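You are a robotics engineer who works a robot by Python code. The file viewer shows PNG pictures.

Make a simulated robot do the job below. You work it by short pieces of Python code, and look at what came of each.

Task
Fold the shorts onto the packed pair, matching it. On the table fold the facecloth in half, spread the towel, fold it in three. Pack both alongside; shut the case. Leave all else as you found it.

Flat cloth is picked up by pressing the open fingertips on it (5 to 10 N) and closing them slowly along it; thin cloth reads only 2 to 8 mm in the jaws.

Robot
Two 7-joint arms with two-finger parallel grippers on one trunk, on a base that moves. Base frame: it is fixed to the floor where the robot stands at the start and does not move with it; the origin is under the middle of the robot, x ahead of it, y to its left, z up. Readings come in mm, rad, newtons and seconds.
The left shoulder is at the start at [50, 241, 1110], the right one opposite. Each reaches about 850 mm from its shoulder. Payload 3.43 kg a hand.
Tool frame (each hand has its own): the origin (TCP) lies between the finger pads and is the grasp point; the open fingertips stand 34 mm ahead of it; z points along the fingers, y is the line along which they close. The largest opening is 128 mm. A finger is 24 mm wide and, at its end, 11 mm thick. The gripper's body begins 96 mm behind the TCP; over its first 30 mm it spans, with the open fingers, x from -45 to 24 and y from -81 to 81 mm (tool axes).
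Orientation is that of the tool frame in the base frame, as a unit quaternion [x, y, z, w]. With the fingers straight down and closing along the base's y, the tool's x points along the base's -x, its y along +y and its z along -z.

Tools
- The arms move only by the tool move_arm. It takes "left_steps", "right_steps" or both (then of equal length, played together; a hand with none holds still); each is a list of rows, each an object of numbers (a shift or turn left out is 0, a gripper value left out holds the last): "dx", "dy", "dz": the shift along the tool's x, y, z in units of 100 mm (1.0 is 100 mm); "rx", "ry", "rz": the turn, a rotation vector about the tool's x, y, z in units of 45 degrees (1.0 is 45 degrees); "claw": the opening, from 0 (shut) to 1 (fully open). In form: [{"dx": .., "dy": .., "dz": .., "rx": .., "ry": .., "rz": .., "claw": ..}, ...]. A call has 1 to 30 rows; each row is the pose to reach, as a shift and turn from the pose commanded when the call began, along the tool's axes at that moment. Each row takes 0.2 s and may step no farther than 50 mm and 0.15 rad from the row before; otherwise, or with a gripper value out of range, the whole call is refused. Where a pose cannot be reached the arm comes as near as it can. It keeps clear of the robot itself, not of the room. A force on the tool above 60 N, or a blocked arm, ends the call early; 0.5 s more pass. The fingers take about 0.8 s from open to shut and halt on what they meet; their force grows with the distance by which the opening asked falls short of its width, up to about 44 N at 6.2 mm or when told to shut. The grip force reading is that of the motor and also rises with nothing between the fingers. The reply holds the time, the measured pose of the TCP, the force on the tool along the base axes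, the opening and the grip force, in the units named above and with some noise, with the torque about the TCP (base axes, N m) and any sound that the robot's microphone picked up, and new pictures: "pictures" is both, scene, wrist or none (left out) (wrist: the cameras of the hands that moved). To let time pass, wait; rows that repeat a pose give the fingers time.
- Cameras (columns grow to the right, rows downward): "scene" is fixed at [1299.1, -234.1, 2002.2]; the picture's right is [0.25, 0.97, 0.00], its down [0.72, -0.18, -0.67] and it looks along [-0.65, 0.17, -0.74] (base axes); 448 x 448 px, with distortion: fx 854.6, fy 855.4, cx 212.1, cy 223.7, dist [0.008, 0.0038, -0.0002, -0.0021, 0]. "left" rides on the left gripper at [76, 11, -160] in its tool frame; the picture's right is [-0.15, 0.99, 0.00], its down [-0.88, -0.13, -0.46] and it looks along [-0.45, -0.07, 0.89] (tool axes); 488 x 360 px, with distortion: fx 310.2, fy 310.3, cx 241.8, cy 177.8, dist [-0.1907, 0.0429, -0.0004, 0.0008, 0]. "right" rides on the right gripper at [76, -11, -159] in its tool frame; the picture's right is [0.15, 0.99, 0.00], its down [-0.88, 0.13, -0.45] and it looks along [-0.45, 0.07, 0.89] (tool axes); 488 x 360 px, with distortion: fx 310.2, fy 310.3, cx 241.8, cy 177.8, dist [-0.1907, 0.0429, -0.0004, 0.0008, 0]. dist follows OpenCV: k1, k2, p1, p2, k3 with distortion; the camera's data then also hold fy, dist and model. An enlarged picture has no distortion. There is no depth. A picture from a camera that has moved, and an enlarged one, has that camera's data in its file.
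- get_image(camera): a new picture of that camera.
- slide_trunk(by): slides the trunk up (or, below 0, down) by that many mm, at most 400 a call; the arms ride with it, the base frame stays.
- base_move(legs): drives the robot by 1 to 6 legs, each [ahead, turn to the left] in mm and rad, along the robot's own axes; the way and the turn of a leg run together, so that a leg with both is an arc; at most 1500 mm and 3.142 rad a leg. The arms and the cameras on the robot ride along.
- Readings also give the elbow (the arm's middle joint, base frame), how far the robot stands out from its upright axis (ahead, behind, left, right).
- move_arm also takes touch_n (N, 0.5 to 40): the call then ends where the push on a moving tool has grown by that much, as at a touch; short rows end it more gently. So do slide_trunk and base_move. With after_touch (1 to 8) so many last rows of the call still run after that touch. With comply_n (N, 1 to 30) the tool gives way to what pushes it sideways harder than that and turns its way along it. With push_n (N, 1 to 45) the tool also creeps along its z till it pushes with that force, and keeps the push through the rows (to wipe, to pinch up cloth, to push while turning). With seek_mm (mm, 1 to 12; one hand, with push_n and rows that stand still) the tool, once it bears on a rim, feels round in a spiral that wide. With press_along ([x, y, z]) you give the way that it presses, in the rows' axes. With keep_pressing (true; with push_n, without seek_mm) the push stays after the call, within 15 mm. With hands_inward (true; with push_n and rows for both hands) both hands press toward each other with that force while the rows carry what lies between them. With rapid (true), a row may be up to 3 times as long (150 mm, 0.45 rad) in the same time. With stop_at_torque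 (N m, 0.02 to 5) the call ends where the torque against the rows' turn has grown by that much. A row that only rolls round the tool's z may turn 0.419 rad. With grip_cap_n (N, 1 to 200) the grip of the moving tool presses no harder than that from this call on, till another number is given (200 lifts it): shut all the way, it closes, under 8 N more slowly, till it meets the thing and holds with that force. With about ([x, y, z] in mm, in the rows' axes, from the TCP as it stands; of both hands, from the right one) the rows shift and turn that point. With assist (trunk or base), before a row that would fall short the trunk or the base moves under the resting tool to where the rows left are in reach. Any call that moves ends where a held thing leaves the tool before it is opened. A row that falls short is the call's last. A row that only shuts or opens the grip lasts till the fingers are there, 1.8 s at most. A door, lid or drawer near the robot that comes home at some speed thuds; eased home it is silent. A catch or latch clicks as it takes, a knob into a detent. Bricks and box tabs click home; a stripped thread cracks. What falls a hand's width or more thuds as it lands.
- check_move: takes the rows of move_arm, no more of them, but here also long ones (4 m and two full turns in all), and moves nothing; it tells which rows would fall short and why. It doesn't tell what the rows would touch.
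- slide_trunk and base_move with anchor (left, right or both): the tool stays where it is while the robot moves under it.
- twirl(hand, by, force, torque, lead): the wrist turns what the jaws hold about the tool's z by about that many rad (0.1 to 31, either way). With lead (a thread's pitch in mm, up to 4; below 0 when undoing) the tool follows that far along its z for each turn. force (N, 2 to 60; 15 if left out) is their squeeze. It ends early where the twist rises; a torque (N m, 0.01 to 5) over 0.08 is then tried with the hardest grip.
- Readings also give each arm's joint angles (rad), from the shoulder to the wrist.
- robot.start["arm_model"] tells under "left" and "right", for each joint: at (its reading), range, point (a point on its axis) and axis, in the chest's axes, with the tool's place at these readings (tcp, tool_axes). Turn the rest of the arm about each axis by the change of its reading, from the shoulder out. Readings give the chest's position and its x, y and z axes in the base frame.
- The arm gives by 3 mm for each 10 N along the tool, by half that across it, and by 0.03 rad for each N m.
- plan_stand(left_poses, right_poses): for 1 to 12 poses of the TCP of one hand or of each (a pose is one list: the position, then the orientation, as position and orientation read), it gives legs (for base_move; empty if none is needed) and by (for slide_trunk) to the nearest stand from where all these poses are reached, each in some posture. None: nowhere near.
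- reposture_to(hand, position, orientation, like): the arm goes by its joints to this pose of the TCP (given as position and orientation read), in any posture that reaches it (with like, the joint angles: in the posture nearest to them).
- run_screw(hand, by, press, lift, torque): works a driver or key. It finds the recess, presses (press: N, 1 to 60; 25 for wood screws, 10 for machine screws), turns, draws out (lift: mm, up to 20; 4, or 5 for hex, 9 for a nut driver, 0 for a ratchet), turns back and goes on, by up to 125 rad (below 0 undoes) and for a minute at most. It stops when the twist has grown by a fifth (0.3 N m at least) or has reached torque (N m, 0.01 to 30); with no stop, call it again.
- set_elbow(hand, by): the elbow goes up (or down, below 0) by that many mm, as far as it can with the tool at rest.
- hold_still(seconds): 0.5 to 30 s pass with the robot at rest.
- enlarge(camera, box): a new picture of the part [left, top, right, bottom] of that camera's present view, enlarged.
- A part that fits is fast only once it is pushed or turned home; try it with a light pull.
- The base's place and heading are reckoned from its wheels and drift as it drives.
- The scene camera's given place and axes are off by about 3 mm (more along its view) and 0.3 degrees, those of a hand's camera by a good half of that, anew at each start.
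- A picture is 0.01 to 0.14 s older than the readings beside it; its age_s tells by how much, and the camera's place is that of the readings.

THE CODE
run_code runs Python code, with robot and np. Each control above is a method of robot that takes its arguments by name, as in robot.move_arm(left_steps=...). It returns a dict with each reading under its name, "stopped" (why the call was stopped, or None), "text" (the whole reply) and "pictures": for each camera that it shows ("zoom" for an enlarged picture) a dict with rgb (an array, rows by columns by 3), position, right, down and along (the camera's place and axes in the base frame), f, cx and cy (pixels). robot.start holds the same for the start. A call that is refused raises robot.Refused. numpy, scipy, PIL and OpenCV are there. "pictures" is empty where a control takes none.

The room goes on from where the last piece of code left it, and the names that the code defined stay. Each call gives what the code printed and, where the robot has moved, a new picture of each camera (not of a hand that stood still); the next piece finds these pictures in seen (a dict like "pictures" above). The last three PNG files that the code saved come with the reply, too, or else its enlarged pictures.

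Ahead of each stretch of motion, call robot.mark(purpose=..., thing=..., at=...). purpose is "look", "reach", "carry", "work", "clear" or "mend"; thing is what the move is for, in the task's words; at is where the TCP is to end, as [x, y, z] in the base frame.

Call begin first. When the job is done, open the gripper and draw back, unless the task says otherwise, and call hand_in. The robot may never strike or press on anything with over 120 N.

Request:
begin()

```text
The code runs in /workdir/runs/start0.
time_s: 0.0
left_position: [470.7, 190.7, 1235.4]
left_orientation: [0.0, 1.0, 0.0, -0.001]
left_ft_force: [0.0, 0.0, 0.0]
left_torque: [0.0, 0.0, 0.0]
left_opening: 128.0
left_grip_force: 0.0
left_joint angles: [2.62, 0.253, -2.368, 0.979, -0.555, 1.874, -2.684]
left_elbow: [214.0, 305.0, 1366.0]
right_position: [316.8, -196.5, 1289.4]
right_orientation: [0.001, 1.0, 0.001, 0.0]
right_ft_force: [0.0, 0.0, 0.0]
right_torque: [0.0, 0.0, 0.0]
right_opening: 128.0
right_grip_force: 0.0
right_joint angles: [2.927, 0.494, -2.157, 1.381, -0.499, 2.011, -2.37]
right_elbow: [121.0, -374.0, 1382.0]
trunk travel left (down, up): [-281.0, 120.0]
robot x, y, heading: [2.9, 2.0, 0.0]
stands out: [520.0, 280.0, 380.0, 450.0]
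chest position: [0.0, -0.0, 1110.0]
chest axes: [[1.0, 0.0, 0.0], [0.0, 1.0, 0.0], [0.0, 0.0, 1.0]]
at 0 s; pictures: scene, right, left
```

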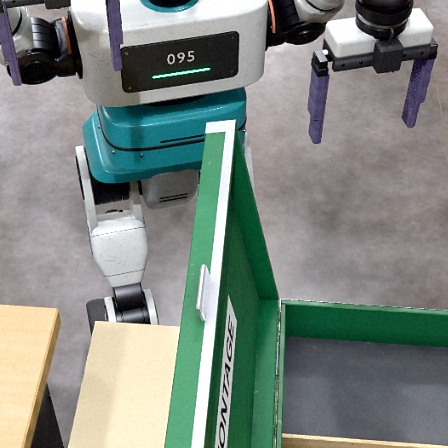

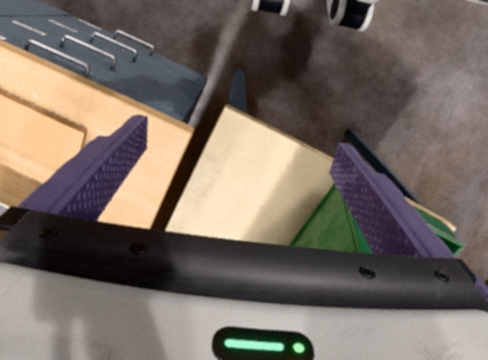

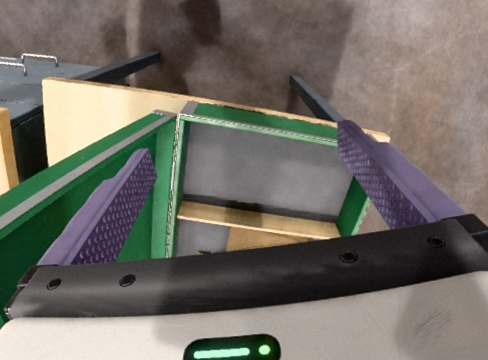

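```python
import json
from PIL import Image
s=robot.start
for k,v in s.items():
    if k=='pictures':
        for c,p in v.items():
            print(c,{kk:(vv if kk!='rgb' else vv.shape) for kk,vv in p.items()})
    else: print(k,v)
for c in ['scene','left','right']:
    Image.fromarray(s['pictures'][c]['rgb']).resize((s['pictures'][c]['rgb'].shape[1]*2,s['pictures'][c]['rgb'].shape[0]*2),Image.LANCZOS).save(f'{c}0.png')
```

```text
stopped None
text time_s: 0.0
left_position: [470.7, 190.7, 1235.4]
left_orientation: [0.0, 1.0, 0.0, -0.001]
left_ft_force: [0.0, 0.0, 0.0]
left_torque: [0.0, 0.0, 0.0]
left_opening: 128.0
left_grip_force: 0.0
left_joint angles: [2.62, 0.253, -2.368, 0.979, -0.555, 1.874, -2.684]
left_elbow: [214.0, 305.0, 1366.0]
right_position: [316.8, -196.5, 1289.4]
right_orientation: [0.001, 1.0, 0.001, 0.0]
right_ft_force: [0.0, 0.0, 0.0]
right_torque: [0.0, 0.0, 0.0]
right_opening: 128.0
right_grip_force: 0.0
right_joint angles: [2.927, 0.494, -2.157, 1.381, -0.499, 2.011, -2.37]
right_elbow: [121.0, -374.0, 1382.0]
trunk travel left (down, up): [-281.0, 120.0]
robot x, y, heading: [2.9, 2.0, 0.0]
stands out: [520.0, 280.0, 380.0, 450.0]
chest position: [0.0, -0.0, 1110.0]
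chest axes: [[1.0, 0.0, 0.0], [0.0, 1.0, 0.0], [0.0, 0.0, 1.0]]
time_s 0.0
left_position [470.7, 190.7, 1235.4]
left_orientation [0.0, 1.0, 0.0, -0.001]
left_ft_force [0.0, 0.0, 0.0]
left_torque [0.0, 0.0, 0.0]
left_opening 128.0
left_grip_force 0.0
left_joint angles [2.62, 0.253, -2.368, 0.979, -0.555, 1.874, -2.684]
left_elbow [214.0, 305.0, 1366.0]
right_position [316.8, -196.5, 1289.4]
right_orientation [0.001, 1.0, 0.001, 0.0]
right_ft_force [0.0, 0.0, 0.0]
right_torque [0.0, 0.0, 0.0]
right_opening 128.0
right_grip_force 0.0
right_joint angles [2.927, 0.494, -2.157, 1.381, -0.499, 2.011, -2.37]
right_elbow [121.0, -374.0, 1382.0]
trunk travel left (down, up) [-281.0, 120.0]
robot x, y, heading [2.9, 2.0, 0.0]
stands out [520.0, 280.0, 380.0, 450.0]
chest position [0.0, -0.0, 1110.0]
chest axes [[1.0, 0.0, 0.0], [0.0, 1.0, 0.0], [0.0, 0.0, 1.0]]
scene {'position': array([1299.1, -234.1, 2002.2]), 'right': array([0.2475, 0.9689, 0.    ]), 'down': array([ 0.7167, -0.1831, -0.6729]), 'along': array([-0.6519,  0.1665, -0.7398]), 'f': 854.6, 'cx': 212.1, 'cy': 223.7, 'fy': 855.4, 'dist': array([ 0.008 ,  0.0038, -0.0002, -0.0021,  0.    ]), 'model': 'radial', 'age_s': 0.044, 'rgb': (448, 448, 3)}
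right {'position': array([ 239.2, -207.8, 1449.2]), 'right': array([-1.453e-01,  9.894e-01,  6.000e-04]), 'down': array([0.8807, 0.129 , 0.4556]), 'along': array([ 0.4508,  0.0667, -0.8902]), 'f': 310.2, 'cx': 241.8, 'cy': 177.8, 'fy': 310.3, 'dist': array([-0.1907,  0.0429, -0.0004,  0.0008,  0.    ]), 'model': 'radial', 'age_s': 0.04, 'rgb': (360, 488, 3)}
left {'position': array([ 395.5,  201.6, 1394.9]), 'right': array([1.455e-01, 9.894e-01, 4.000e-04]), 'down': array([ 0.8809, -0.1296,  0.4552]), 'along': array([ 0.4504, -0.0659, -0.8904]), 'f': 310.2, 'cx': 241.8, 'cy': 177.8, 'fy': 310.3, 'dist': array([-0.1907,  0.0429, -0.0004,  0.0008,  0.    ]), 'model': 'radial', 'age_s': 0.032, 'rgb': (360, 488, 3)}
arm_model {'left': {'at': [2.61956, 0.2529, -2.36894, 0.97948, -0.55571, 1.87379, -2.68379], 'range': [[-1.15192, 2.96706], [-0.40143, 2.56563], [-2.56563, 2.56563], [0.03491, 2.51327], [-2.86234, 2.86234], [-2.00713, 2.00713], [-3.00197, 3.00197]], 'point': [[50.0, 176.8, 0.0], [50.0, 241.2, 0.0], [94.9, 264.4, 78.0], [213.8, 305.2, 256.1], [296.2, 276.4, 300.8], [470.9, 190.5, 361.4], [470.9, 190.5, 306.4]], 'axis': [[0.0, -1.0, 0.0], [-0.8668, 0.0, 0.4986], [-0.4827, -0.2503, -0.8392], [0.5157, 0.6933, -0.5034], [-0.8567, 0.4215, -0.2972], [0.4414, 0.8973, 0.0003], [0.0009, -0.0008, 1.0]], 'slides': [False, False, False, False, False, False, False], 'tcp': [470.7, 190.6, 125.4], 'tool_axes': [[-1.0, -0.0006, 0.0009], [-0.0006, 1.0, 0.0008], [-0.0009, 0.0008, -1.0]]}, 'right': {'at': [2.92657, 0.49463, -2.15775, 1.38073, -0.49969, 2.01027, -2.36963], 'range': [[-1.15192, 2.96706], [-0.40143, 2.56563], [-2.56563, 2.56563], [0.03491, 2.51327], [-2.86234, 2.86234], [-2.00713, 2.00713], [-3.00197, 3.00197]], 'point': [[50.0, -176.7, 0.0], [50.0, -241.1, 0.0], [67.5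, -285.3, 80.0], [120.7, -373.6, 271.9], [184.4, -325.3, 328.7], [317.0, -196.7, 415.5], [316.9, -196.7, 360.5]], 'axis': [[0.0, -1.0, 0.0], [0.977, 0.0, -0.2134], [0.1879, -0.4747, 0.8599], [-0.7573, 0.4875, 0.4345], [0.6497, 0.6299, 0.4256], [-0.6965, 0.7175, 0.0011], [-0.0007, 0.0009, -1.0]], 'slides': [False, False, False, False, False, False, False], 'tcp': [316.8, -196.5, 179.5], 'tool_axes': [[-1.0, 0.0014, 0.0007], [0.0014, 1.0, 0.0009], [-0.0007, 0.0009, -1.0]]}}
at 0 s; pictures: scene0.png, left0.png, right0.png
```

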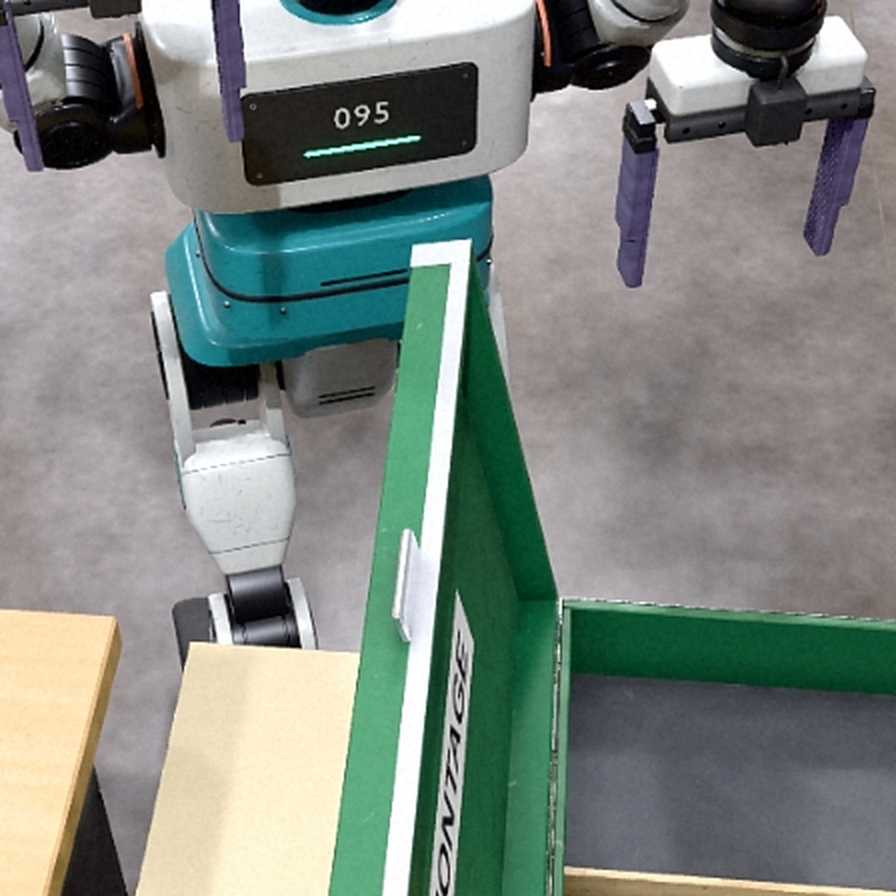

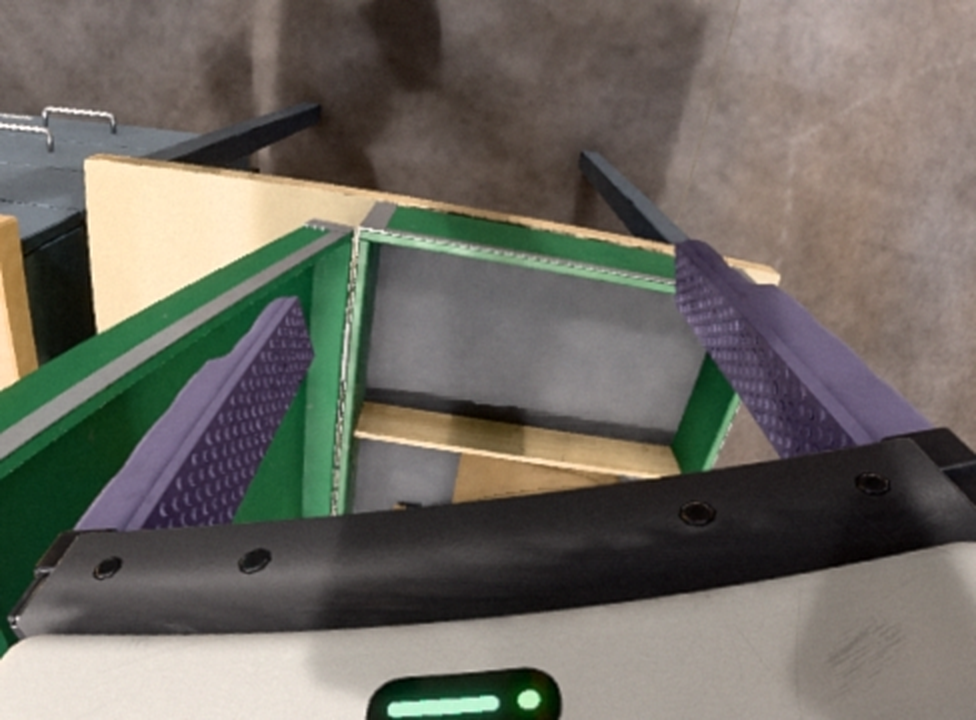

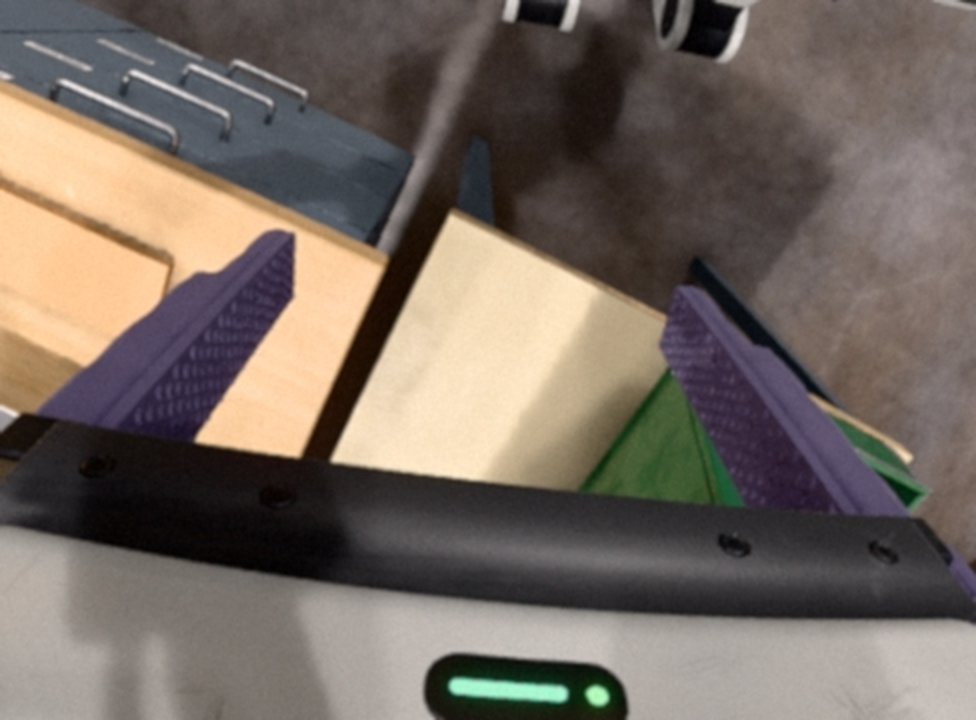

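```python
import cv2
from scipy.spatial.transform import Rotation as Rot, Slerp
np.set_printoptions(precision=1,suppress=True,linewidth=160)
def KD(p):
    K=np.array([[p['f'],0,p['cx']],[0,p.get('fy',p['f']),p['cy']],[0,0,1.]])
    d=np.array(p['dist'],float) if p.get('dist') is not None else np.zeros(5)
    return K,d
def CR(p): return np.array([p['right'],p['down'],p['along']],float)
def ray(p,u,v):
    K,d=KD(p)
    n=cv2.undistortPointsIter(np.array([[[u,v]]],float),K,d,None,None,(3,100,1e-9))[0,0]
    r=CR(p).T@np.array([n[0],n[1],1.]); return np.array(p['position'],float),r/np.linalg.norm(r)
def onz(p,u,v,z):
    o,r=ray(p,u,v); return o+r*(z-o[2])/r[2]
def proj(p,P):
    K,d=KD(p); P=np.atleast_2d(np.array(P,float))
    c=(P-np.array(p['position']))@CR(p).T
    return cv2.projectPoints(c,np.zeros(3),np.zeros(3),K,d)[0][:,0]
def tri(*obs):
    A=np.zeros((3,3));b=np.zeros(3);rs=[]
    for p,u,v in obs:
        o,r=ray(p,u,v);M=np.eye(3)-np.outer(r,r);A+=M;b+=M@o;rs.append((o,M))
    X=np.linalg.solve(A,b)
    return X,np.array([np.linalg.norm(M@(X-o)) for o,M in rs])
P0=robot.start['pictures'];S,L,R=P0['scene'],P0['left'],P0['right']
print('cream corner',tri((S,95,321.5),(L,43,79),(R,226.5,105)))
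print('orange corner',tri((S,57,308),(R,194,130),(L,5,108)))
print('case hinge near',tri((S,281.5,300),(L,180,115)))
print('divider hinge end top',tri((S,283,441),(L,178,216)))
z=robot.enlarge(camera='scene',box=[150,100,448,448])
print(z.keys()); print({k:v for k,v in z['pictures']['zoom'].items() if k!='rgb'}, z['pictures']['zoom']['rgb'].shape)
z=robot.enlarge(camera='left',box=[140,80,400,270])
z=robot.enlarge(camera='right',box=[0,0,260,240])
```

```text
cream corner (array([ 407.9, -215.5,  793.4]), array([2.2, 6.4, 5. ]))
orange corner (array([ 438.1, -268.3,  881.6]), array([ 8.2,  2.8, 10. ]))
case hinge near (array([516.3,  81.2, 899.7]), array([0.2, 0.2]))
divider hinge end top (array([735.5,  17.1, 860. ]), array([0.3, 0.3]))
dict_keys(['stopped', 'text', '1.29 times; it has an f, cx and cy of its own', 'pictures'])
{'position': array([1299.1, -234.1, 2002.2]), 'right': array([0.2, 1. , 0. ]), 'down': array([ 0.7, -0.2, -0.7]), 'along': array([-0.7,  0.2, -0.7]), 'f': 1101.1, 'cx': 141.0, 'cy': 159.1, 'age_s': 0.044} (448, 448, 3)
at 0 s; pictures: 002_zoom.png, 003_zoom.png, 004_zoom.png
```

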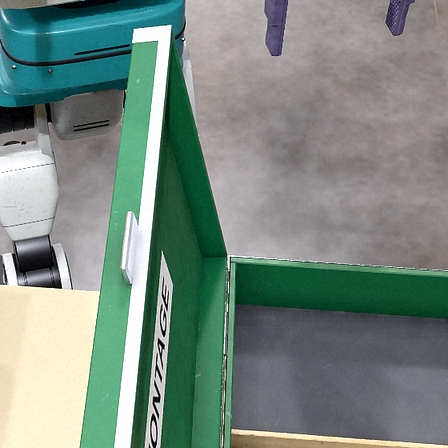

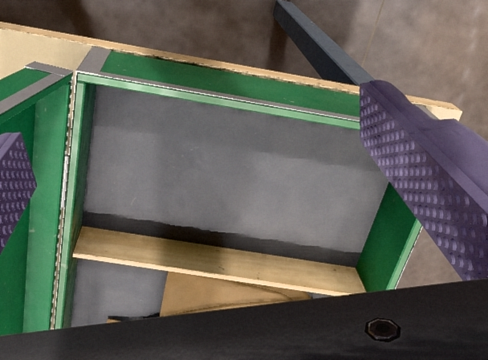

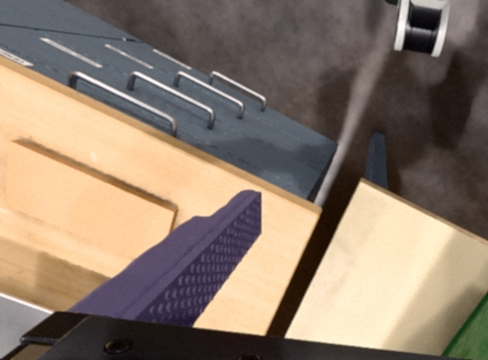

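```python
def onplane(p,u,v,P,n):
    o,r=ray(p,u,v);n=np.array(n,float);return o+r*((np.array(P)-o)@n)/(r@n)
print('table near edge',onz(L,43,79,795),onz(L,389,134,795),onz(S,95,321.5,795),onz(S,179,326,795))
print('table side edge',onz(S,95,321.5,795),onz(S,68,447,795),onz(R,166,230,795))
print('case near rim',onz(S,281.5,300,900),onz(S,447,310,900),onz(L,180,115,900),onz(L,338,141,900))
print('hinge',onz(S,281.5,300,900),onz(S,277,447,900),onz(L,169,255,900))
for uv in [(235.5,120.5),(206,122),(224,133),(207,133)]:
    print(uv,onplane(S,*uv,[516,81,900],[.96,-.276,0]))
print('bench', onz(S,57,308,880),onz(S,0,305,880),onz(S,24,447,880))
print('bench R', onz(R,194,130,880),onz(R,0,41,880),onz(R,151,228,880))
print('cloth R', onz(R,86,128,880),onz(R,0,90,880),onz(R,82,150,880))
print('case far side L', onz(L,370,198,900),onz(L,355,235,900))
```

```text
table near edge [ 414.2 -214.   795. ] [641.3 481.  795. ] [ 406.4 -214.9  795. ] [451.7 -76.4 795. ]
table side edge [ 406.4 -214.9  795. ] [ 630.8 -292.4  795. ] [ 752.8 -334.5  795. ]
case near rim [516.6  81.3 900. ] [601.2 331.7 900. ] [516.1  81.1 900. ] [599.6 339.3 900. ]
hinge [516.6  81.3 900. ] [762.1  -2.4 900. ] [804.4 -13.6 900. ]
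(235.5, 120.5) [ 493.5    2.8 1277. ]
(206, 122) [ 483.   -33.8 1273.4]
(224, 133) [ 489.5  -11.2 1255.1]
(207, 133) [ 483.3  -32.6 1254.5]
bench [ 427.3 -271.8  880. ] [ 398.2 -360.9  880. ] [ 662.1 -349.2  880. ]
bench R [ 438.5 -271.3  880. ] [ 301.  -673.1  880. ] [ 686.3 -353.3  880. ]
cloth R [ 461.8 -491.2  880. ] [ 399.4 -686.6  880. ] [ 511.5 -503.6  880. ]
case far side L [724.8 402.2 900. ] [810.1 375.5 900. ]
at 0 s; pictures: none, as the robot has not moved
```

```python
R0=Rot.from_quat([0,1,0,0])
def ori(yaw,tilt=0,roll=0):
    # degrees; tilt>0: fingers point ahead (along yaw); roll about the ahead axis
    return Rot.from_euler('z',yaw,degrees=True)*Rot.from_euler('x',roll,degrees=True)*Rot.from_euler('y',-tilt,degrees=True)*R0
last=dict(robot.start)
def upd(r):
    for k,v in r.items():
        if k not in('pictures','text'): last[k]=v
    return r
def pose(h): return np.array(last[h+'_position'],float),Rot.from_quat(last[h+'_orientation'])
def row(p0,r0,p,r,claw=None):
    d=r0.inv().apply(np.array(p,float)-p0)/100; w=(r0.inv()*r).as_rotvec()/(np.pi/4)
    o=dict(dx=d[0],dy=d[1],dz=d[2],rx=w[0],ry=w[1],rz=w[2])
    if claw is not None:o['claw']=min(1,max(0,claw))
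    return {k:float(v) for k,v in o.items()}
def seg(p0,r0,p1,r1,n):
    sl=Slerp([0,1],Rot.concatenate([r0,r1]))
    return [(p0+(np.array(p1,float)-p0)*t,sl(t)) for t in np.linspace(0,1,n+1)[1:]]
def nneed(p0,r0,p1,r1,step=40,rs=0.13):
    return max(1,int(np.ceil(np.linalg.norm(np.array(p1)-p0)/step)),int(np.ceil((r0.inv()*r1).magnitude()/rs)))
def plan(tg,step=40,rs=0.13,start=None):
    # tg: {hand:[(pos,rot,opening_mm or None),...]} same number of way points for both hands
    hs=list(tg);st={h:(start[h] if start and h in start else pose(h)) for h in hs};cur=dict(st);out={h:[] for h in hs}
    op={h:None for h in hs}
    for i in range(len(tg[hs[0]])):
        n=max(nneed(*cur[h],tg[h][i][0],tg[h][i][1],step,rs) for h in hs)
        for h in hs:
            p,r,c=tg[h][i]
            for q,w in seg(*cur[h],p,r,n): out[h].append(row(*st[h],q,w,None if c is None else c/128))
            cur[h]=(np.array(p,float),r)
    return {h+'_steps':v for h,v in out.items()}
def brief(r,hs=('left','right')):
    print('t',r.get('time_s'),'stopped:',r.get('stopped'))
    for h in hs:
        if h+'_position' in r:
            print(' ',h,r[h+'_position'],'F',r[h+'_ft_force'],'open',r[h+'_opening'],'grip',r[h+'_grip_force'],'q',r[h+'_joint angles'],'elb',r[h+'_elbow'])
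    for k in r:
        if k not in('pictures','text','stopped','time_s') and not k.startswith(('left_','right_','chest axes')): print(' ',k,r[k])
def go(tg,step=40,rs=0.13,start=None,quiet=False,**kw):
    r=upd(robot.move_arm(**plan(tg,step,rs,start),**kw))
    if not quiet: brief(r,list(tg))
    return r
def chk(tg,step=40,rs=0.13):
    print(robot.check_move(**plan(tg,step,rs))['text'])
def save(p,name,k=2):
    im=Image.fromarray(p['rgb']);im.resize((im.width*k,im.height*k),Image.LANCZOS).save(name+'.png')
tg={'left':[([600,235,1290],ori(-18,12),None)],'right':[([340,-500,1300],ori(-28,15),None)]}
chk(tg)
```

```text
left hand would fall short: row 5, 6, 7, 8 (row 5: joint 6, 7 at its end (1 is at the shoulder); short by 18.0 mm and 0.035 rad; the last pose is in reach with the trunk moved by 100.0 mm; with assist the robot looks for a place from which the rows are in reach)
right hand would fall short: row 1, 2, 3, 4, 5, 6, 7, 8 (row 1: joint 1, 6 at its end (1 is at the shoulder); short by 11.0 mm and 0.017 rad; another posture of the arm reaches the last pose; with assist the robot looks for a place from which the rows are in reach)
at 0 s; pictures: scene
```

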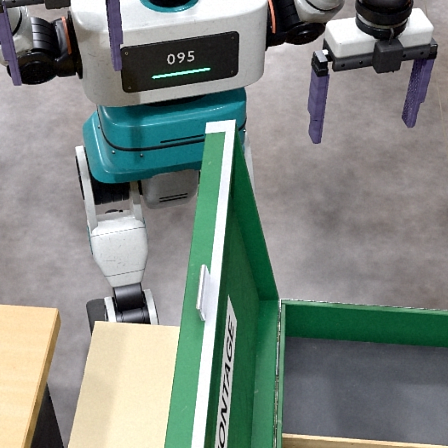

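```python
from scipy.optimize import least_squares
AM=robot.start['arm_model']
def fk(h,q,full=False):
    m=AM[h];Rm=np.eye(3);t=np.zeros(3);pts=[]
    for i in range(7):
        p=np.array(m['point'][i]);a=np.array(m['axis'][i]);a=a/np.linalg.norm(a)
        pts.append(Rm@p+t)
        Ri=cv2.Rodrigues(a*(q[i]-m['at'][i]))[0]
        t=Rm@(p-Ri@p)+t;Rm=Rm@Ri
    P=Rm@np.array(m['tcp'])+t;A=Rm@np.array(m['tool_axes']).T
    return (P,A,pts) if full else (P,A)
def chest(): return np.array(last['chest position'],float),np.array(last['chest axes'],float).T
def ik(h,p,r,q0,ch=None,w=0.02):
    c,Ac=ch if ch is not None else chest()
    pl=Ac.T@(np.array(p,float)-c);Rl=Ac.T@r.as_matrix();rg=np.array(AM[h]['range'])
    q0=np.clip(q0,rg[:,0]+1e-3,rg[:,1]-1e-3)
    def f(q):
        P,A=fk(h,q);return np.r_[(P-pl)/100,cv2.Rodrigues(Rl.T@A)[0].ravel(),w*(q-q0)]
    s=least_squares(f,q0,bounds=(rg[:,0],rg[:,1]),max_nfev=60)
    e=f(s.x);return s.x,np.linalg.norm(e[:3])*100,np.linalg.norm(e[3:6])
def iks(h,p,r,ch=None,n=25):
    rg=np.array(AM[h]['range']);rng=np.random.default_rng(0);out=[]
    c,Ac=ch if ch is not None else chest()
    for i in range(n):
        q,e,a=ik(h,p,r,rng.uniform(rg[:,0],rg[:,1]),ch,w=0.003)
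        if e<2 and a<.02: out.append((np.min(np.minimum(q-rg[:,0],rg[:,1]-q)),q,Ac@fk(h,q,True)[2][3]+c))
    out.sort(key=lambda x:-x[0]);return out
np.set_printoptions(precision=2)
for h in ['left','right']:
    P,A,pts=fk(h,np.zeros(7),True);print(h,P,'\n',A,'\n',np.array(pts))
for h,p,r in [('left',[600,235,1290],ori(-18,12)),('left',[450,200,900],ori(0,0)),('right',[450,-200,900],ori(0,0)),('right',[340,-500,1300],ori(-28,15))]:
    print(h,p)
    for m,q,e in iks(h,p,r)[:8]: print('  ',round(m,2),q,e.round())
```

```text
left [  49.92  241.2  -845.93] 
 [[-1. -0. -0.]
 [-0.  1.  0.]
 [ 0.  0. -1.]] 
 [[  50.    176.8     0.  ]
 [  50.    241.2     0.  ]
 [  49.97  241.14  -92.94]
 [  69.96  241.22 -310.02]
 [  50.03  241.2  -406.04]
 [  50.03  241.19 -609.93]
 [  49.96  241.21 -664.93]]
right [  49.89 -241.23 -846.05] 
 [[-1.  0. -0.]
 [ 0.  1. -0.]
 [ 0. -0. -1.]] 
 [[  50.   -176.7     0.  ]
 [  50.   -241.1     0.  ]
 [  49.97 -241.13  -93.06]
 [  69.92 -241.19 -309.98]
 [  49.8  -241.18 -405.96]
 [  49.83 -241.22 -610.05]
 [  49.9  -241.23 -665.05]]
left [600, 235, 1290]
left [450, 200, 900]
   0.55 [ 1.83  0.78 -1.82  1.83 -1.41  1.46 -2.12] [ 278.  445. 1166.]
   0.5 [ 2.02  0.72 -2.07  1.83 -1.29  1.31 -2.15] [ 274.  433. 1207.]
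   0.23 [ 1.41  0.77 -1.28  1.83 -1.64  1.77 -2.1 ] [ 284.  443. 1077.]
   0.22 [ 1.39  0.77 -1.25  1.83 -1.65  1.79 -2.1 ] [ 284.  442. 1073.]
   0.08 [-1.07  2.44  1.    1.83  1.89 -1.26  0.97] [ 273.  428. 1220.]
   0.0 [ 1.13  0.66 -0.91  1.83 -1.83  2.01 -2.14] [ 285.  420. 1014.]
   0.0 [ 1.13  0.66 -0.91  1.83  1.31 -2.01  1.  ] [ 285.  420. 1014.]
   0.0 [ 1.13  0.66 -0.91  1.83  1.31 -2.01  1.  ] [ 285.  420. 1014.]
right [450, -200, 900]
   0.57 [ 1.86  0.77 -1.86  1.83 -1.39  1.44 -2.12] [ 277. -443. 1172.]
   0.5 [ 2.02  0.72 -2.07  1.83 -1.29  1.31 -2.15] [ 274. -433. 1207.]
   0.23 [ 1.41  0.77 -1.28  1.83 -1.64  1.77 -2.1 ] [ 283. -443. 1077.]
   0.22 [ 1.39  0.77 -1.25  1.83 -1.65  1.79 -2.1 ] [ 284. -442. 1073.]
   0.09 [-1.07  2.44  1.    1.83  1.89 -1.26  0.97] [ 272. -428. 1220.]
   0.0 [ 1.13  0.66 -0.91  1.83  1.31 -2.01  1.  ] [ 285. -420. 1014.]
   0.0 [-0.89  2.57  0.74  1.83  2.07 -1.08  0.89] [ 266. -399. 1268.]
   0.0 [ 1.13  0.66 -0.91  1.83 -1.83  2.01 -2.14] [ 285. -420. 1014.]
right [340, -500, 1300]
   0.18 [ 2.64 -0.12  1.6   1.16 -2.39 -1.83 -0.72] [ 199. -223. 1382.]
   0.11 [ 0.1   2.45  0.25  1.16 -0.88  1.9  -2.79] [  44. -434. 1353.]
   0.08 [ 0.11  2.49  0.19  1.16  2.31 -1.87  0.32] [  41. -427. 1359.]
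   0.07 [ 0.09  2.41  0.33  1.16  2.2  -1.94  0.38] [  49. -444. 1345.]
   0.0 [ 2.97 -0.02  2.16  1.16  0.27  1.66  2.73] [ 115. -252. 1414.]
   0.0 [ 0.04  2.33  0.49  1.16  2.1  -2.01  0.43] [  58. -459. 1332.]
   0.0 [ 2.43 -0.09  1.23  1.16  1.04  2.01  2.27] [ 249. -233. 1348.]
   0.0 [ 2.43 -0.09  1.23  1.16  1.04  2.01  2.27] [ 249. -233. 1348.]
at 0 s; pictures: none, as the robot has not moved
```

```python
def sim(h,wps,q0=None,ch=None,start=None,pr=True):
    q=np.array(last[h+'_joint angles']) if q0 is None else q0
    cur=start or pose(h);worst=0
    for p,r,*_ in wps:
        for a,b in seg(*cur,p,r,nneed(*cur,p,r,60,.2)):
            q,e,an=ik(h,a,b,q,ch);worst=max(worst,e,an*200)
        cur=(np.array(p,float),r)
        if pr: print('  ',h,np.array(p).round(),q,'err',round(e,1),round(an,3))
    return q,worst
tg={'left':[([620,260,1270],ori(-8,25),None)],'right':[([440,-450,1290],ori(-35,28),None)]}
for h in tg: sim(h,tg[h])
chk(tg)
```

```text
left [ 620  260 1270] [ 2.26  0.33 -1.64  0.57 -1.4   1.75 -3.  ] err 1.0 0.026
   right [ 440 -450 1290] [ 2.96  0.78 -2.4   1.29 -1.23  1.78 -2.36] err 0.0 0.0
left hand would fall short: row 8 (row 8: joint 7 at its end (1 is at the shoulder); short by 9.0 mm and 0.017 rad; another posture of the arm reaches the last pose; with assist the robot looks for a place from which the rows are in reach)
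at 0 s; pictures: scene
```

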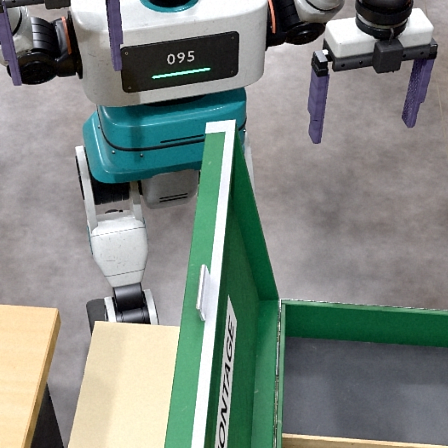

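```python
tg={'left':[([620,250,1260],ori(-2,24),None)],'right':[([440,-450,1290],ori(-35,28),None)]}
t=robot.check_move(**plan(tg))['text'];print(t)
if 'fall short' not in t or 'no row' in t.lower():
    robot.mark(purpose='look',thing='case with the shorts, table with facecloth and towel',at=[620,250,1260])
    r=go(tg,pictures='both');P1=r['pictures']
    save(P1['left'],'l');save(P1['right'],'r')
```

```text
every row is in reach
t 2.9 stopped: None
  left [619.9, 249.9, 1260.2] F [-1.1, 0.3, -0.5] open 128.0 grip 0.1 q [2.365, 0.251, -2.112, 0.545, -1.0, 1.662, -2.946] elb [271.0, 302.0, 1320.0]
  right [440.7, -449.4, 1290.2] F [-1.1, 1.4, -3.9] open 128.0 grip 0.0 q [2.817, 0.86, -2.128, 1.29, -1.384, 1.906, -2.33] elb [129.0, -465.0, 1310.0]
  left joints allow a turn about the tool's z of [0.0, -5.934]
  right joints allow a turn about the tool's z of [5.236, -0.698]
  trunk travel left (down, up) [-281.0, 120.0]
  robot x, y, heading [2.9, 2.0, 0.0]
  stands out [650.0, 280.0, 370.0, 530.0]
  chest position [0.0, -0.0, 1109.9]
at 3 s; pictures: scene, right, left, l.png, r.png
```

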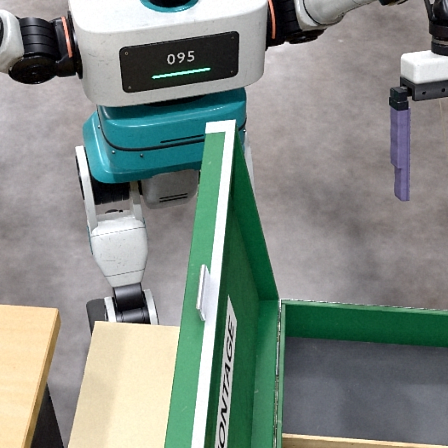

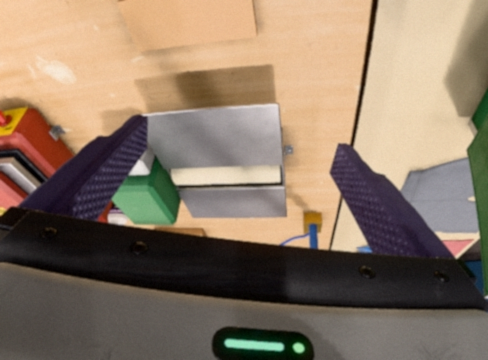

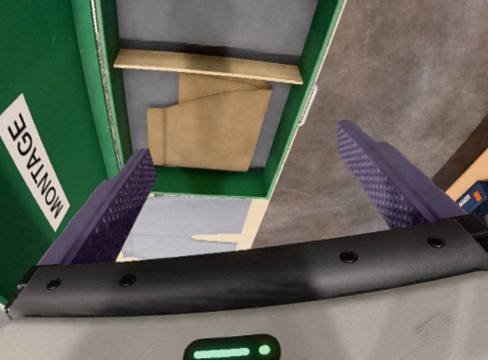

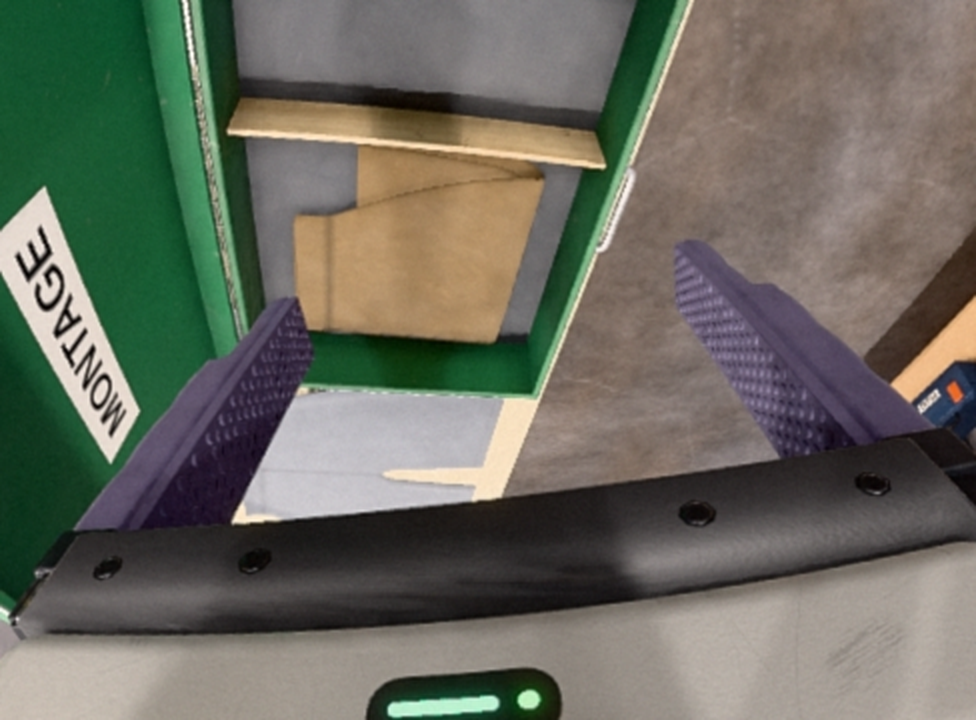

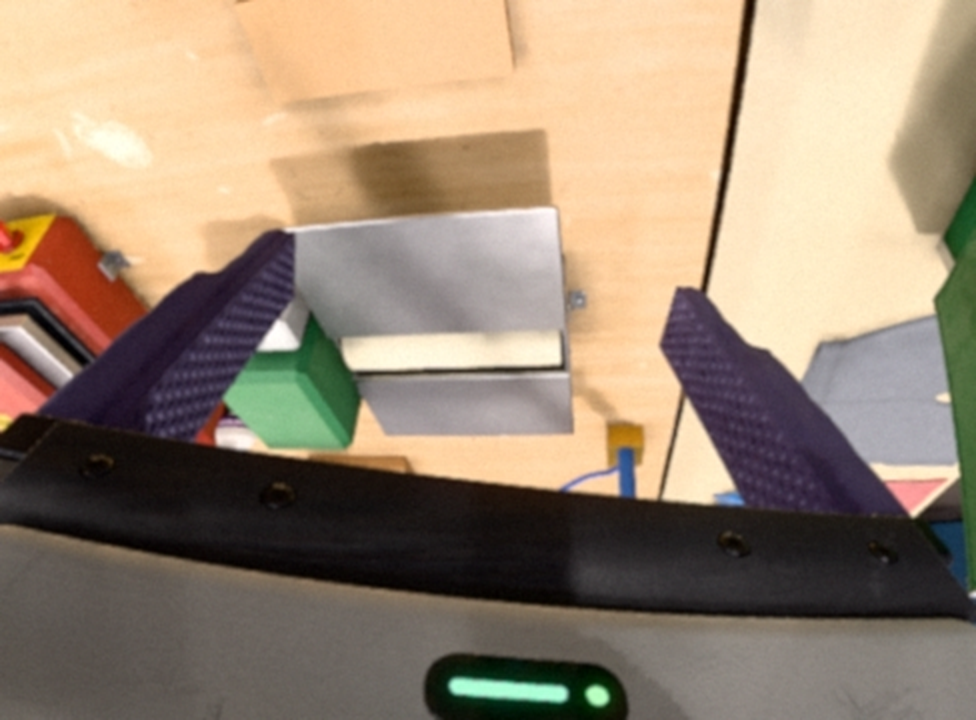

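```python
L1,R1=P1['left'],P1['right']
def ortho(p,z,O,ex,ey,xr,yr,res=2.,grid=100):
    # picture: up = +X, left = +Y (as the robot sees it)
    xs=np.arange(xr[1],xr[0],-res);ys=np.arange(yr[1],yr[0],-res)
    X,Y=np.meshgrid(xs,ys,indexing='ij')
    P=np.stack([O[0]+X*ex[0]+Y*ey[0],O[1]+X*ex[1]+Y*ey[1],np.full_like(X,z)],-1).reshape(-1,3)
    c=(P-np.array(p['position']))@CR(p).T;K,d=KD(p)
    x=c[:,0]/c[:,2];y=c[:,1]/c[:,2];r2=x*x+y*y;k=1+d[0]*r2+d[1]*r2*r2
    u=K[0,0]*(x*k+2*d[2]*x*y+d[3]*(r2+2*x*x))+K[0,2];v=K[1,1]*(y*k+d[2]*(r2+2*y*y)+2*d[3]*x*y)+K[1,2]
    bad=(c[:,2]<=1)|(r2>2.2);u[bad]=-9;v[bad]=-9
    im=cv2.remap(np.ascontiguousarray(p['rgb']),u.reshape(X.shape).astype('f4'),v.reshape(X.shape).astype('f4'),cv2.INTER_CUBIC)
    if grid:
        ov=im.copy()
        for g in np.arange(np.ceil(xr[0]/grid)*grid,xr[1],grid):
            i=int(round((xr[1]-g)/res));cv2.line(ov,(0,i),(im.shape[1],i),(0,255,255),1)
        for g in np.arange(np.ceil(yr[0]/grid)*grid,yr[1],grid):
            j=int(round((yr[1]-g)/res));cv2.line(ov,(j,0),(j,im.shape[0]),(0,255,255),1)
        im=cv2.addWeighted(im,.7,ov,.3,0)
        for g in np.arange(np.ceil(xr[0]/grid)*grid,xr[1],grid):
            cv2.putText(im,str(int(g)),(2,int((xr[1]-g)/res)-2),0,.4,(255,0,0),1)
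        for g in np.arange(np.ceil(yr[0]/grid)*grid,yr[1],grid):
            cv2.putText(im,str(int(g)),(int((yr[1]-g)/res)+2,12),0,.4,(255,0,0),1)
    return im
def sv(im,n): Image.fromarray(im).save(n+'.png')
sv(ortho(L1,795,[0,0],[1,0],[0,1],(300,2000),(-700,1500),2.5,200),'a')
sv(ortho(L1,0,[0,0],[1,0],[0,1],(300,3200),(-500,2800),4,200),'b')
print('front edge',onz(L1,269,200,795),onz(L1,250,249,795))
print('case far front corner',onz(L1,269,199,900),'front rim',onz(L1,346,0,900))
z=robot.enlarge(camera='left',box=[340,80,488,260])
save(z['pictures']['zoom'],'c',2)
```

```text
front edge [1337.42  250.15  795.  ] [1682.87  136.96  795.  ]
case far front corner [1178.51  253.29  900.  ] front rim [680.95 423.21 900.  ]
at 3 s; pictures: a.png, b.png, c.png
```

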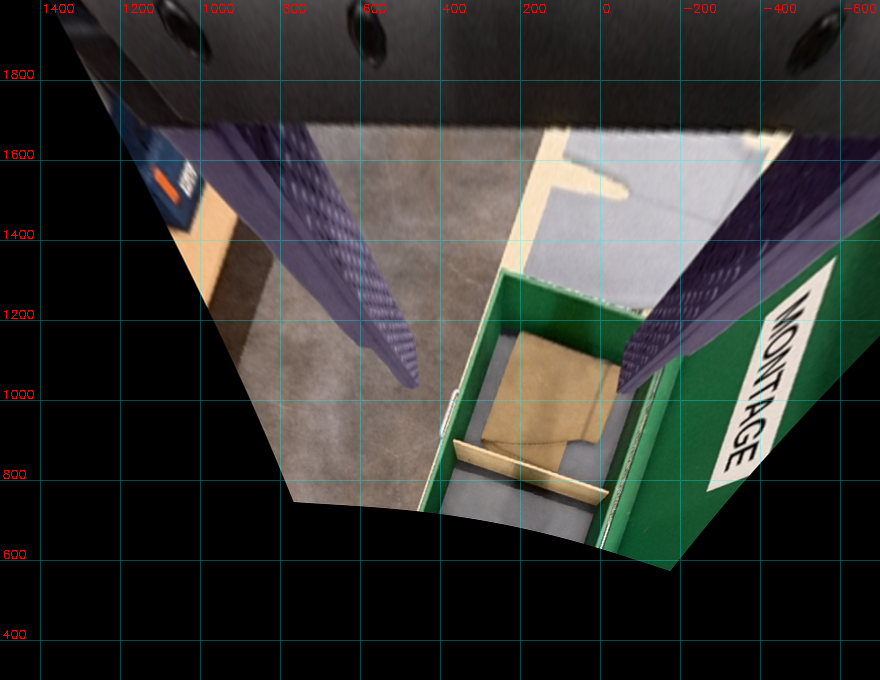

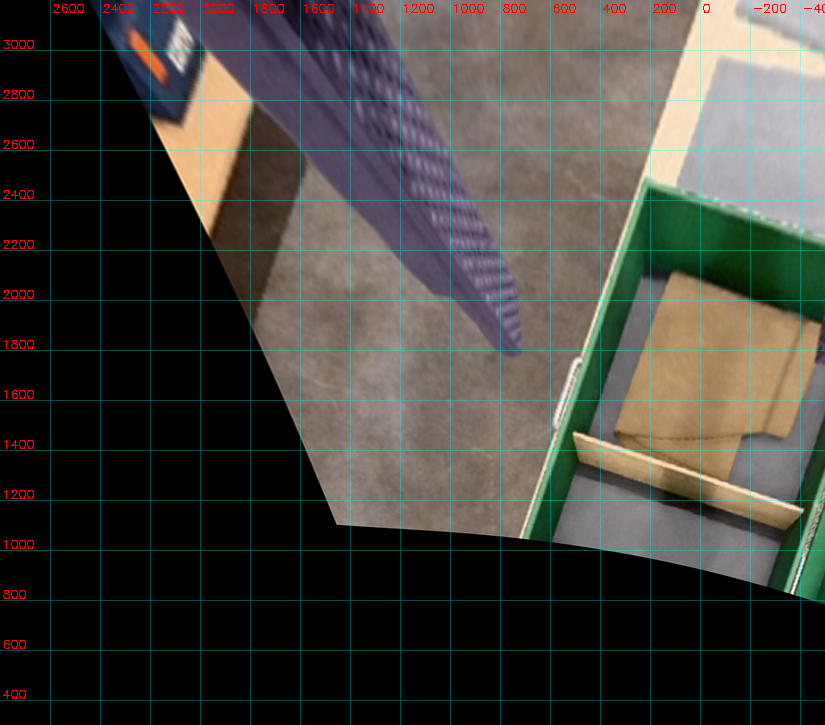

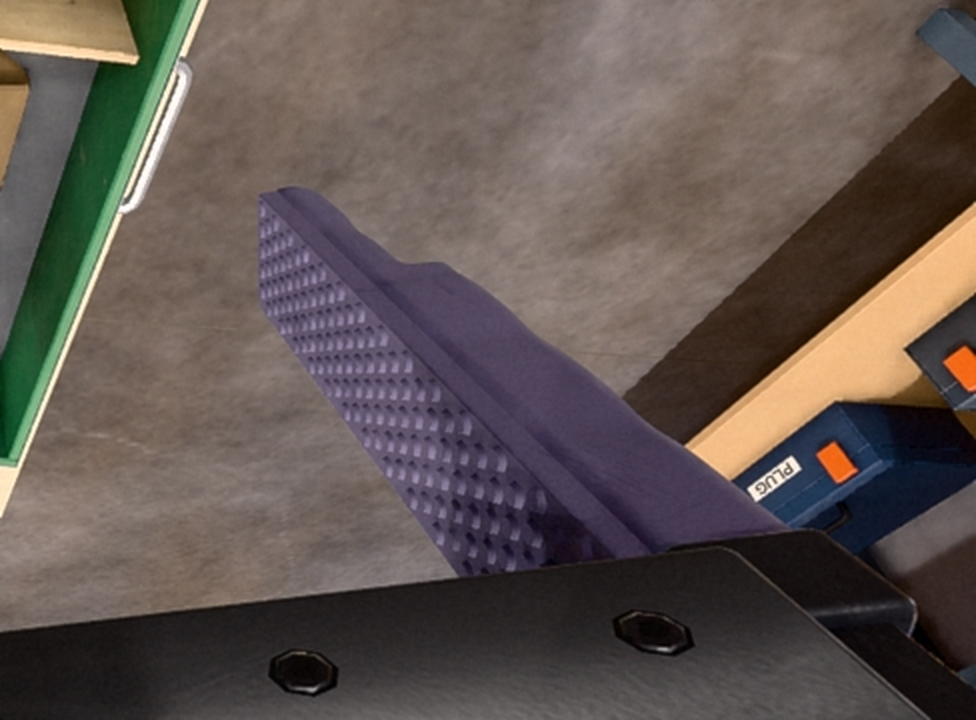

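```python
a=ortho(L,0,[0,0],[1,0],[0,1],(-1200,2400),(-800,2400),5,400)
b=ortho(S,0,[0,0],[1,0],[0,1],(-1200,2400),(-800,2400),5,400)
sv(np.hstack([a,b]),'a')
Z=z['pictures']['zoom'];print(Z['rgb'].shape,'rack upright foot',onz(Z,462,12,0),'shadow',onz(Z,312,200,0),onz(Z,480,40,0), 'shelf edge at z150',onz(Z,342,222,150),onz(Z,487,102,150))
th=np.radians(-108.4);ex=np.array([np.cos(th),np.sin(th)]);ey=np.array([-np.sin(th),np.cos(th)]);O=np.array([641.,481.])
def toW(P): P=np.array(P,float);return np.r_[(P[:2]-O)@ex,(P[:2]-O)@ey,P[2:]]
def fromW(X,Y,z=None):
    p=O+X*ex+Y*ey;return p if z is None else np.r_[p,z]
sv(np.vstack([ortho(L1,800,O,ex,ey,(-100,800),(-100,1900),2,100),ortho(R1,797,O,ex,ey,(-100,800),(-100,1900),2,100)]),'b')
print('robot in W',toW([0,0]))
print(robot.plan_stand(left_poses=[list(fromW(300,1100,830))+list(ori(-108.4).as_quat())],right_poses=[list(fromW(300,800,830))+list(ori(-108.4).as_quat())])['text'])
```

```text
(360, 488, 3) rack upright foot [1655.48 1717.54    0.  ] shadow [2578.56 1581.86    0.  ] [1783.65 1839.93    0.  ] shelf edge at z150 [2548.82 1625.44  150.  ] [1919.65 1842.54  150.  ]
robot in W [ 658.74 -456.4 ]
legs: None
by: None
at 3 s; pictures: scene, a.png, b.png
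```

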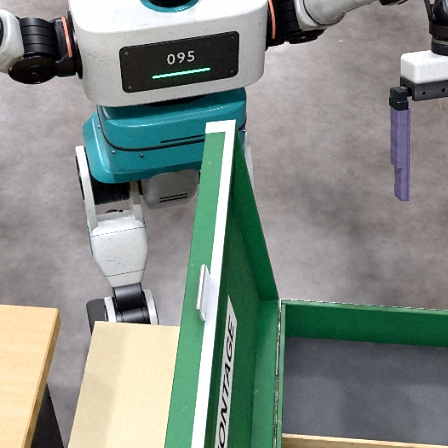

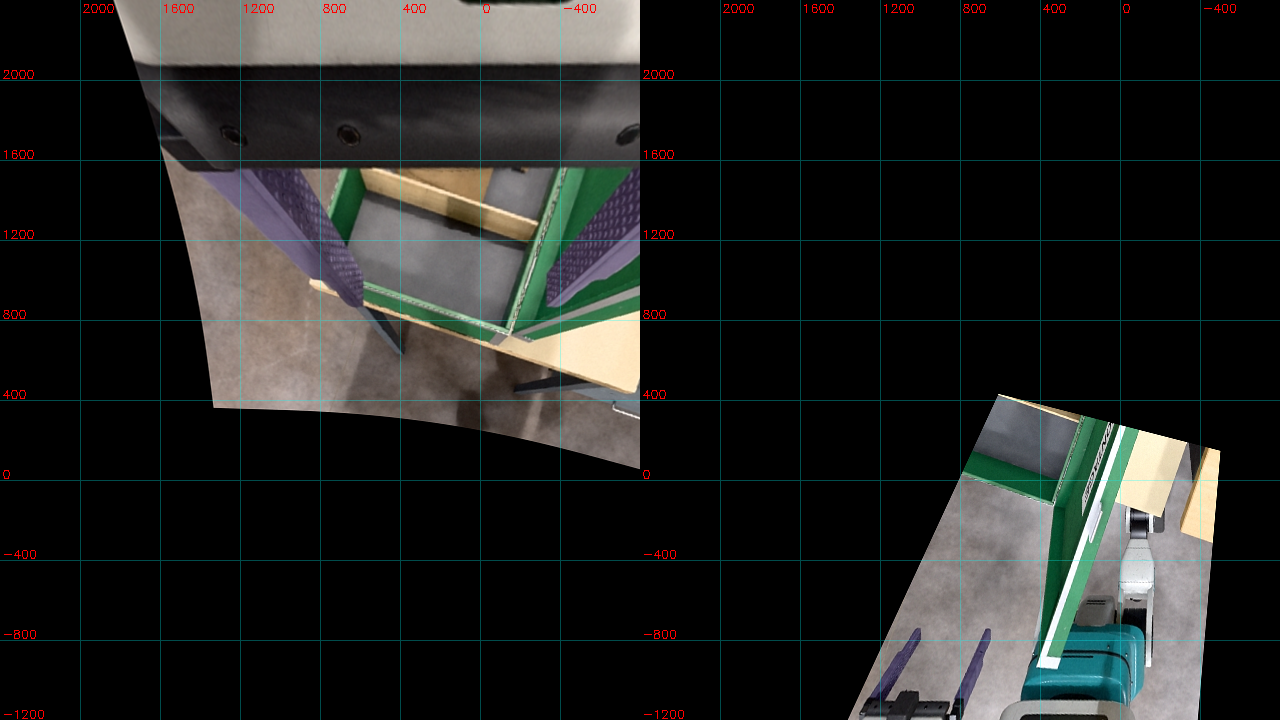

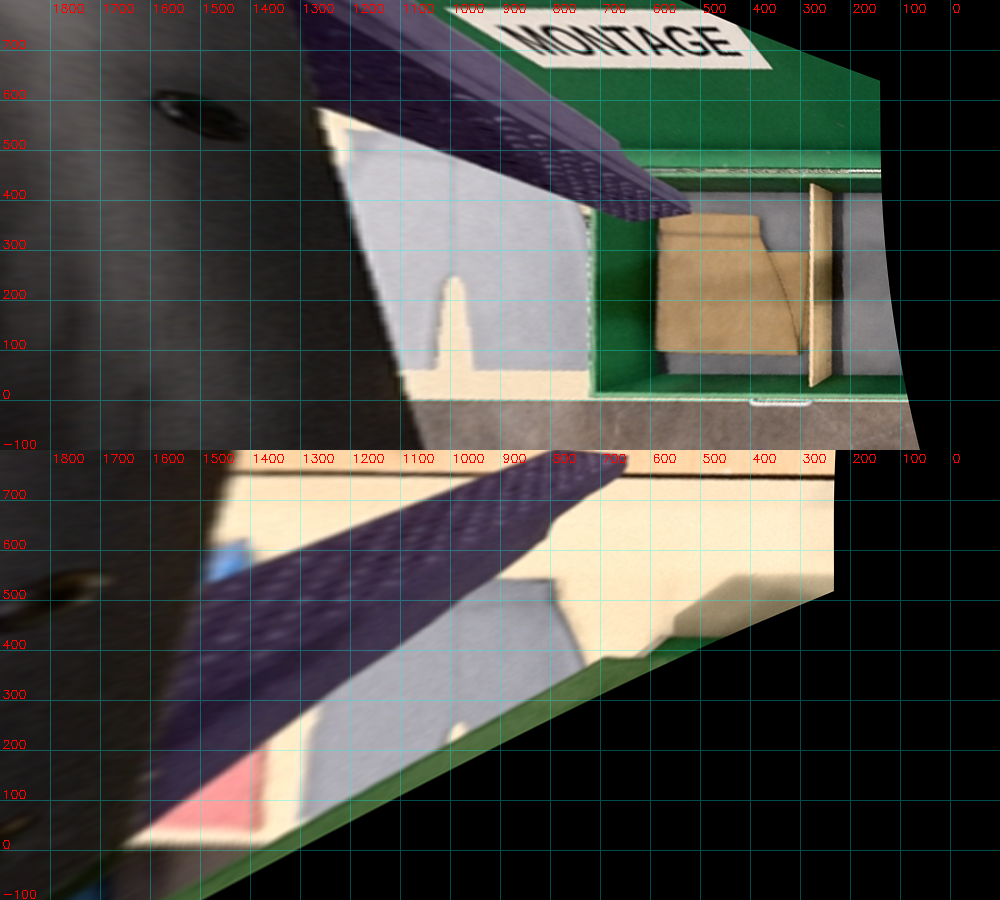

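```python
robot.mark(purpose='reach',thing='shorts (drive round to the long side of the table)',at=list(fromW(70,1220,1370)))
r=upd(robot.slide_trunk(by=115));brief(r)
tg={'left':[([420,230,1360],ori(4,10),None)],'right':[([420,-230,1360],ori(-4,10),None)]}
for h in tg: sim(h,tg[h])
t=robot.check_move(**plan(tg))['text'];print(t)
if 'every row' in t:
    go(tg)
    r=upd(robot.base_move(legs=[[0,float(np.radians(71.6))]]));brief(r)
    Pl=robot.get_image(camera='left')['pictures']['left'];Pr=robot.get_image(camera='right')['pictures']['right']
    sv(np.hstack([ortho(p,0,O,ex,ey,(-2000,800),(-2000,1000),5,400) for p in (Pl,Pr)]),'a')
```

```text
t 4.8 stopped: None
  left [619.9, 250.2, 1374.5] F [-1.0, 0.2, -0.2] open 128.0 grip 0.1 q [2.368, 0.251, -2.119, 0.548, -0.995, 1.66, -2.946] elb [270.0, 302.0, 1435.0]
  right [440.8, -449.4, 1404.9] F [-1.3, 0.1, -3.9] open 128.0 grip 0.1 q [2.817, 0.859, -2.126, 1.288, -1.382, 1.908, -2.332] elb [129.0, -465.0, 1425.0]
  trunk travel left (down, up) [-396.0, 5.0]
  robot x, y, heading [2.9, 2.0, 0.0]
  stands out [650.0, 280.0, 370.0, 530.0]
  chest position [0.3, -0.0, 1224.1]
   left [ 420  230 1360] [ 2.75  0.57 -2.13  1.39 -0.81  1.81 -2.4 ] err 0.0 0.0
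   right [ 420 -230 1360] [ 2.64  0.62 -1.94  1.39 -0.91  1.9  -2.33] err 0.0 0.0
every row is in reach
t 7.2 stopped: None
  left [419.8, 231.4, 1361.1] F [-0.2, 0.5, 0.4] open 128.0 grip 0.1 q [2.745, 0.581, -2.114, 1.391, -0.817, 1.82, -2.405] elb [163.0, 397.0, 1469.0]
  right [419.1, -230.2, 1361.1] F [0.3, 1.8, -1.8] open 128.0 grip 0.0 q [2.639, 0.621, -1.932, 1.393, -0.913, 1.897, -2.327] elb [183.0, -407.0, 1452.0]
  left joints allow a turn about the tool's z of [0.698, -1.92]
  right joints allow a turn about the tool's z of [2.967, -0.698]
  trunk travel left (down, up) [-396.0, 5.0]
  robot x, y, heading [2.9, 2.0, 0.0]
  stands out [450.0, 280.0, 470.0, 480.0]
  chest position [-0.0, -0.1, 1225.3]
t 11.0 stopped: None
  left [-86.5, 471.3, 1360.9] F [-0.5, 0.3, 0.5] open 128.0 grip 0.0 q [2.744, 0.581, -2.112, 1.393, -0.819, 1.82, -2.403] elb [-325.0, 281.0, 1469.0]
  right [351.2, 324.6, 1361.1] F [-0.9, 0.4, -2.4] open 128.0 grip 0.1 q [2.637, 0.623, -1.93, 1.393, -0.915, 1.899, -2.328] elb [444.0, 45.0, 1452.0]
  trunk travel left (down, up) [-397.0, 4.0]
  robot x, y, heading [-0.5, 0.4, 1.249]
  stands out [450.0, 280.0, 470.0, 480.0]
  chest position [-0.2, 0.1, 1225.3]
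at 11 s; pictures: scene, right, left, a.png
```

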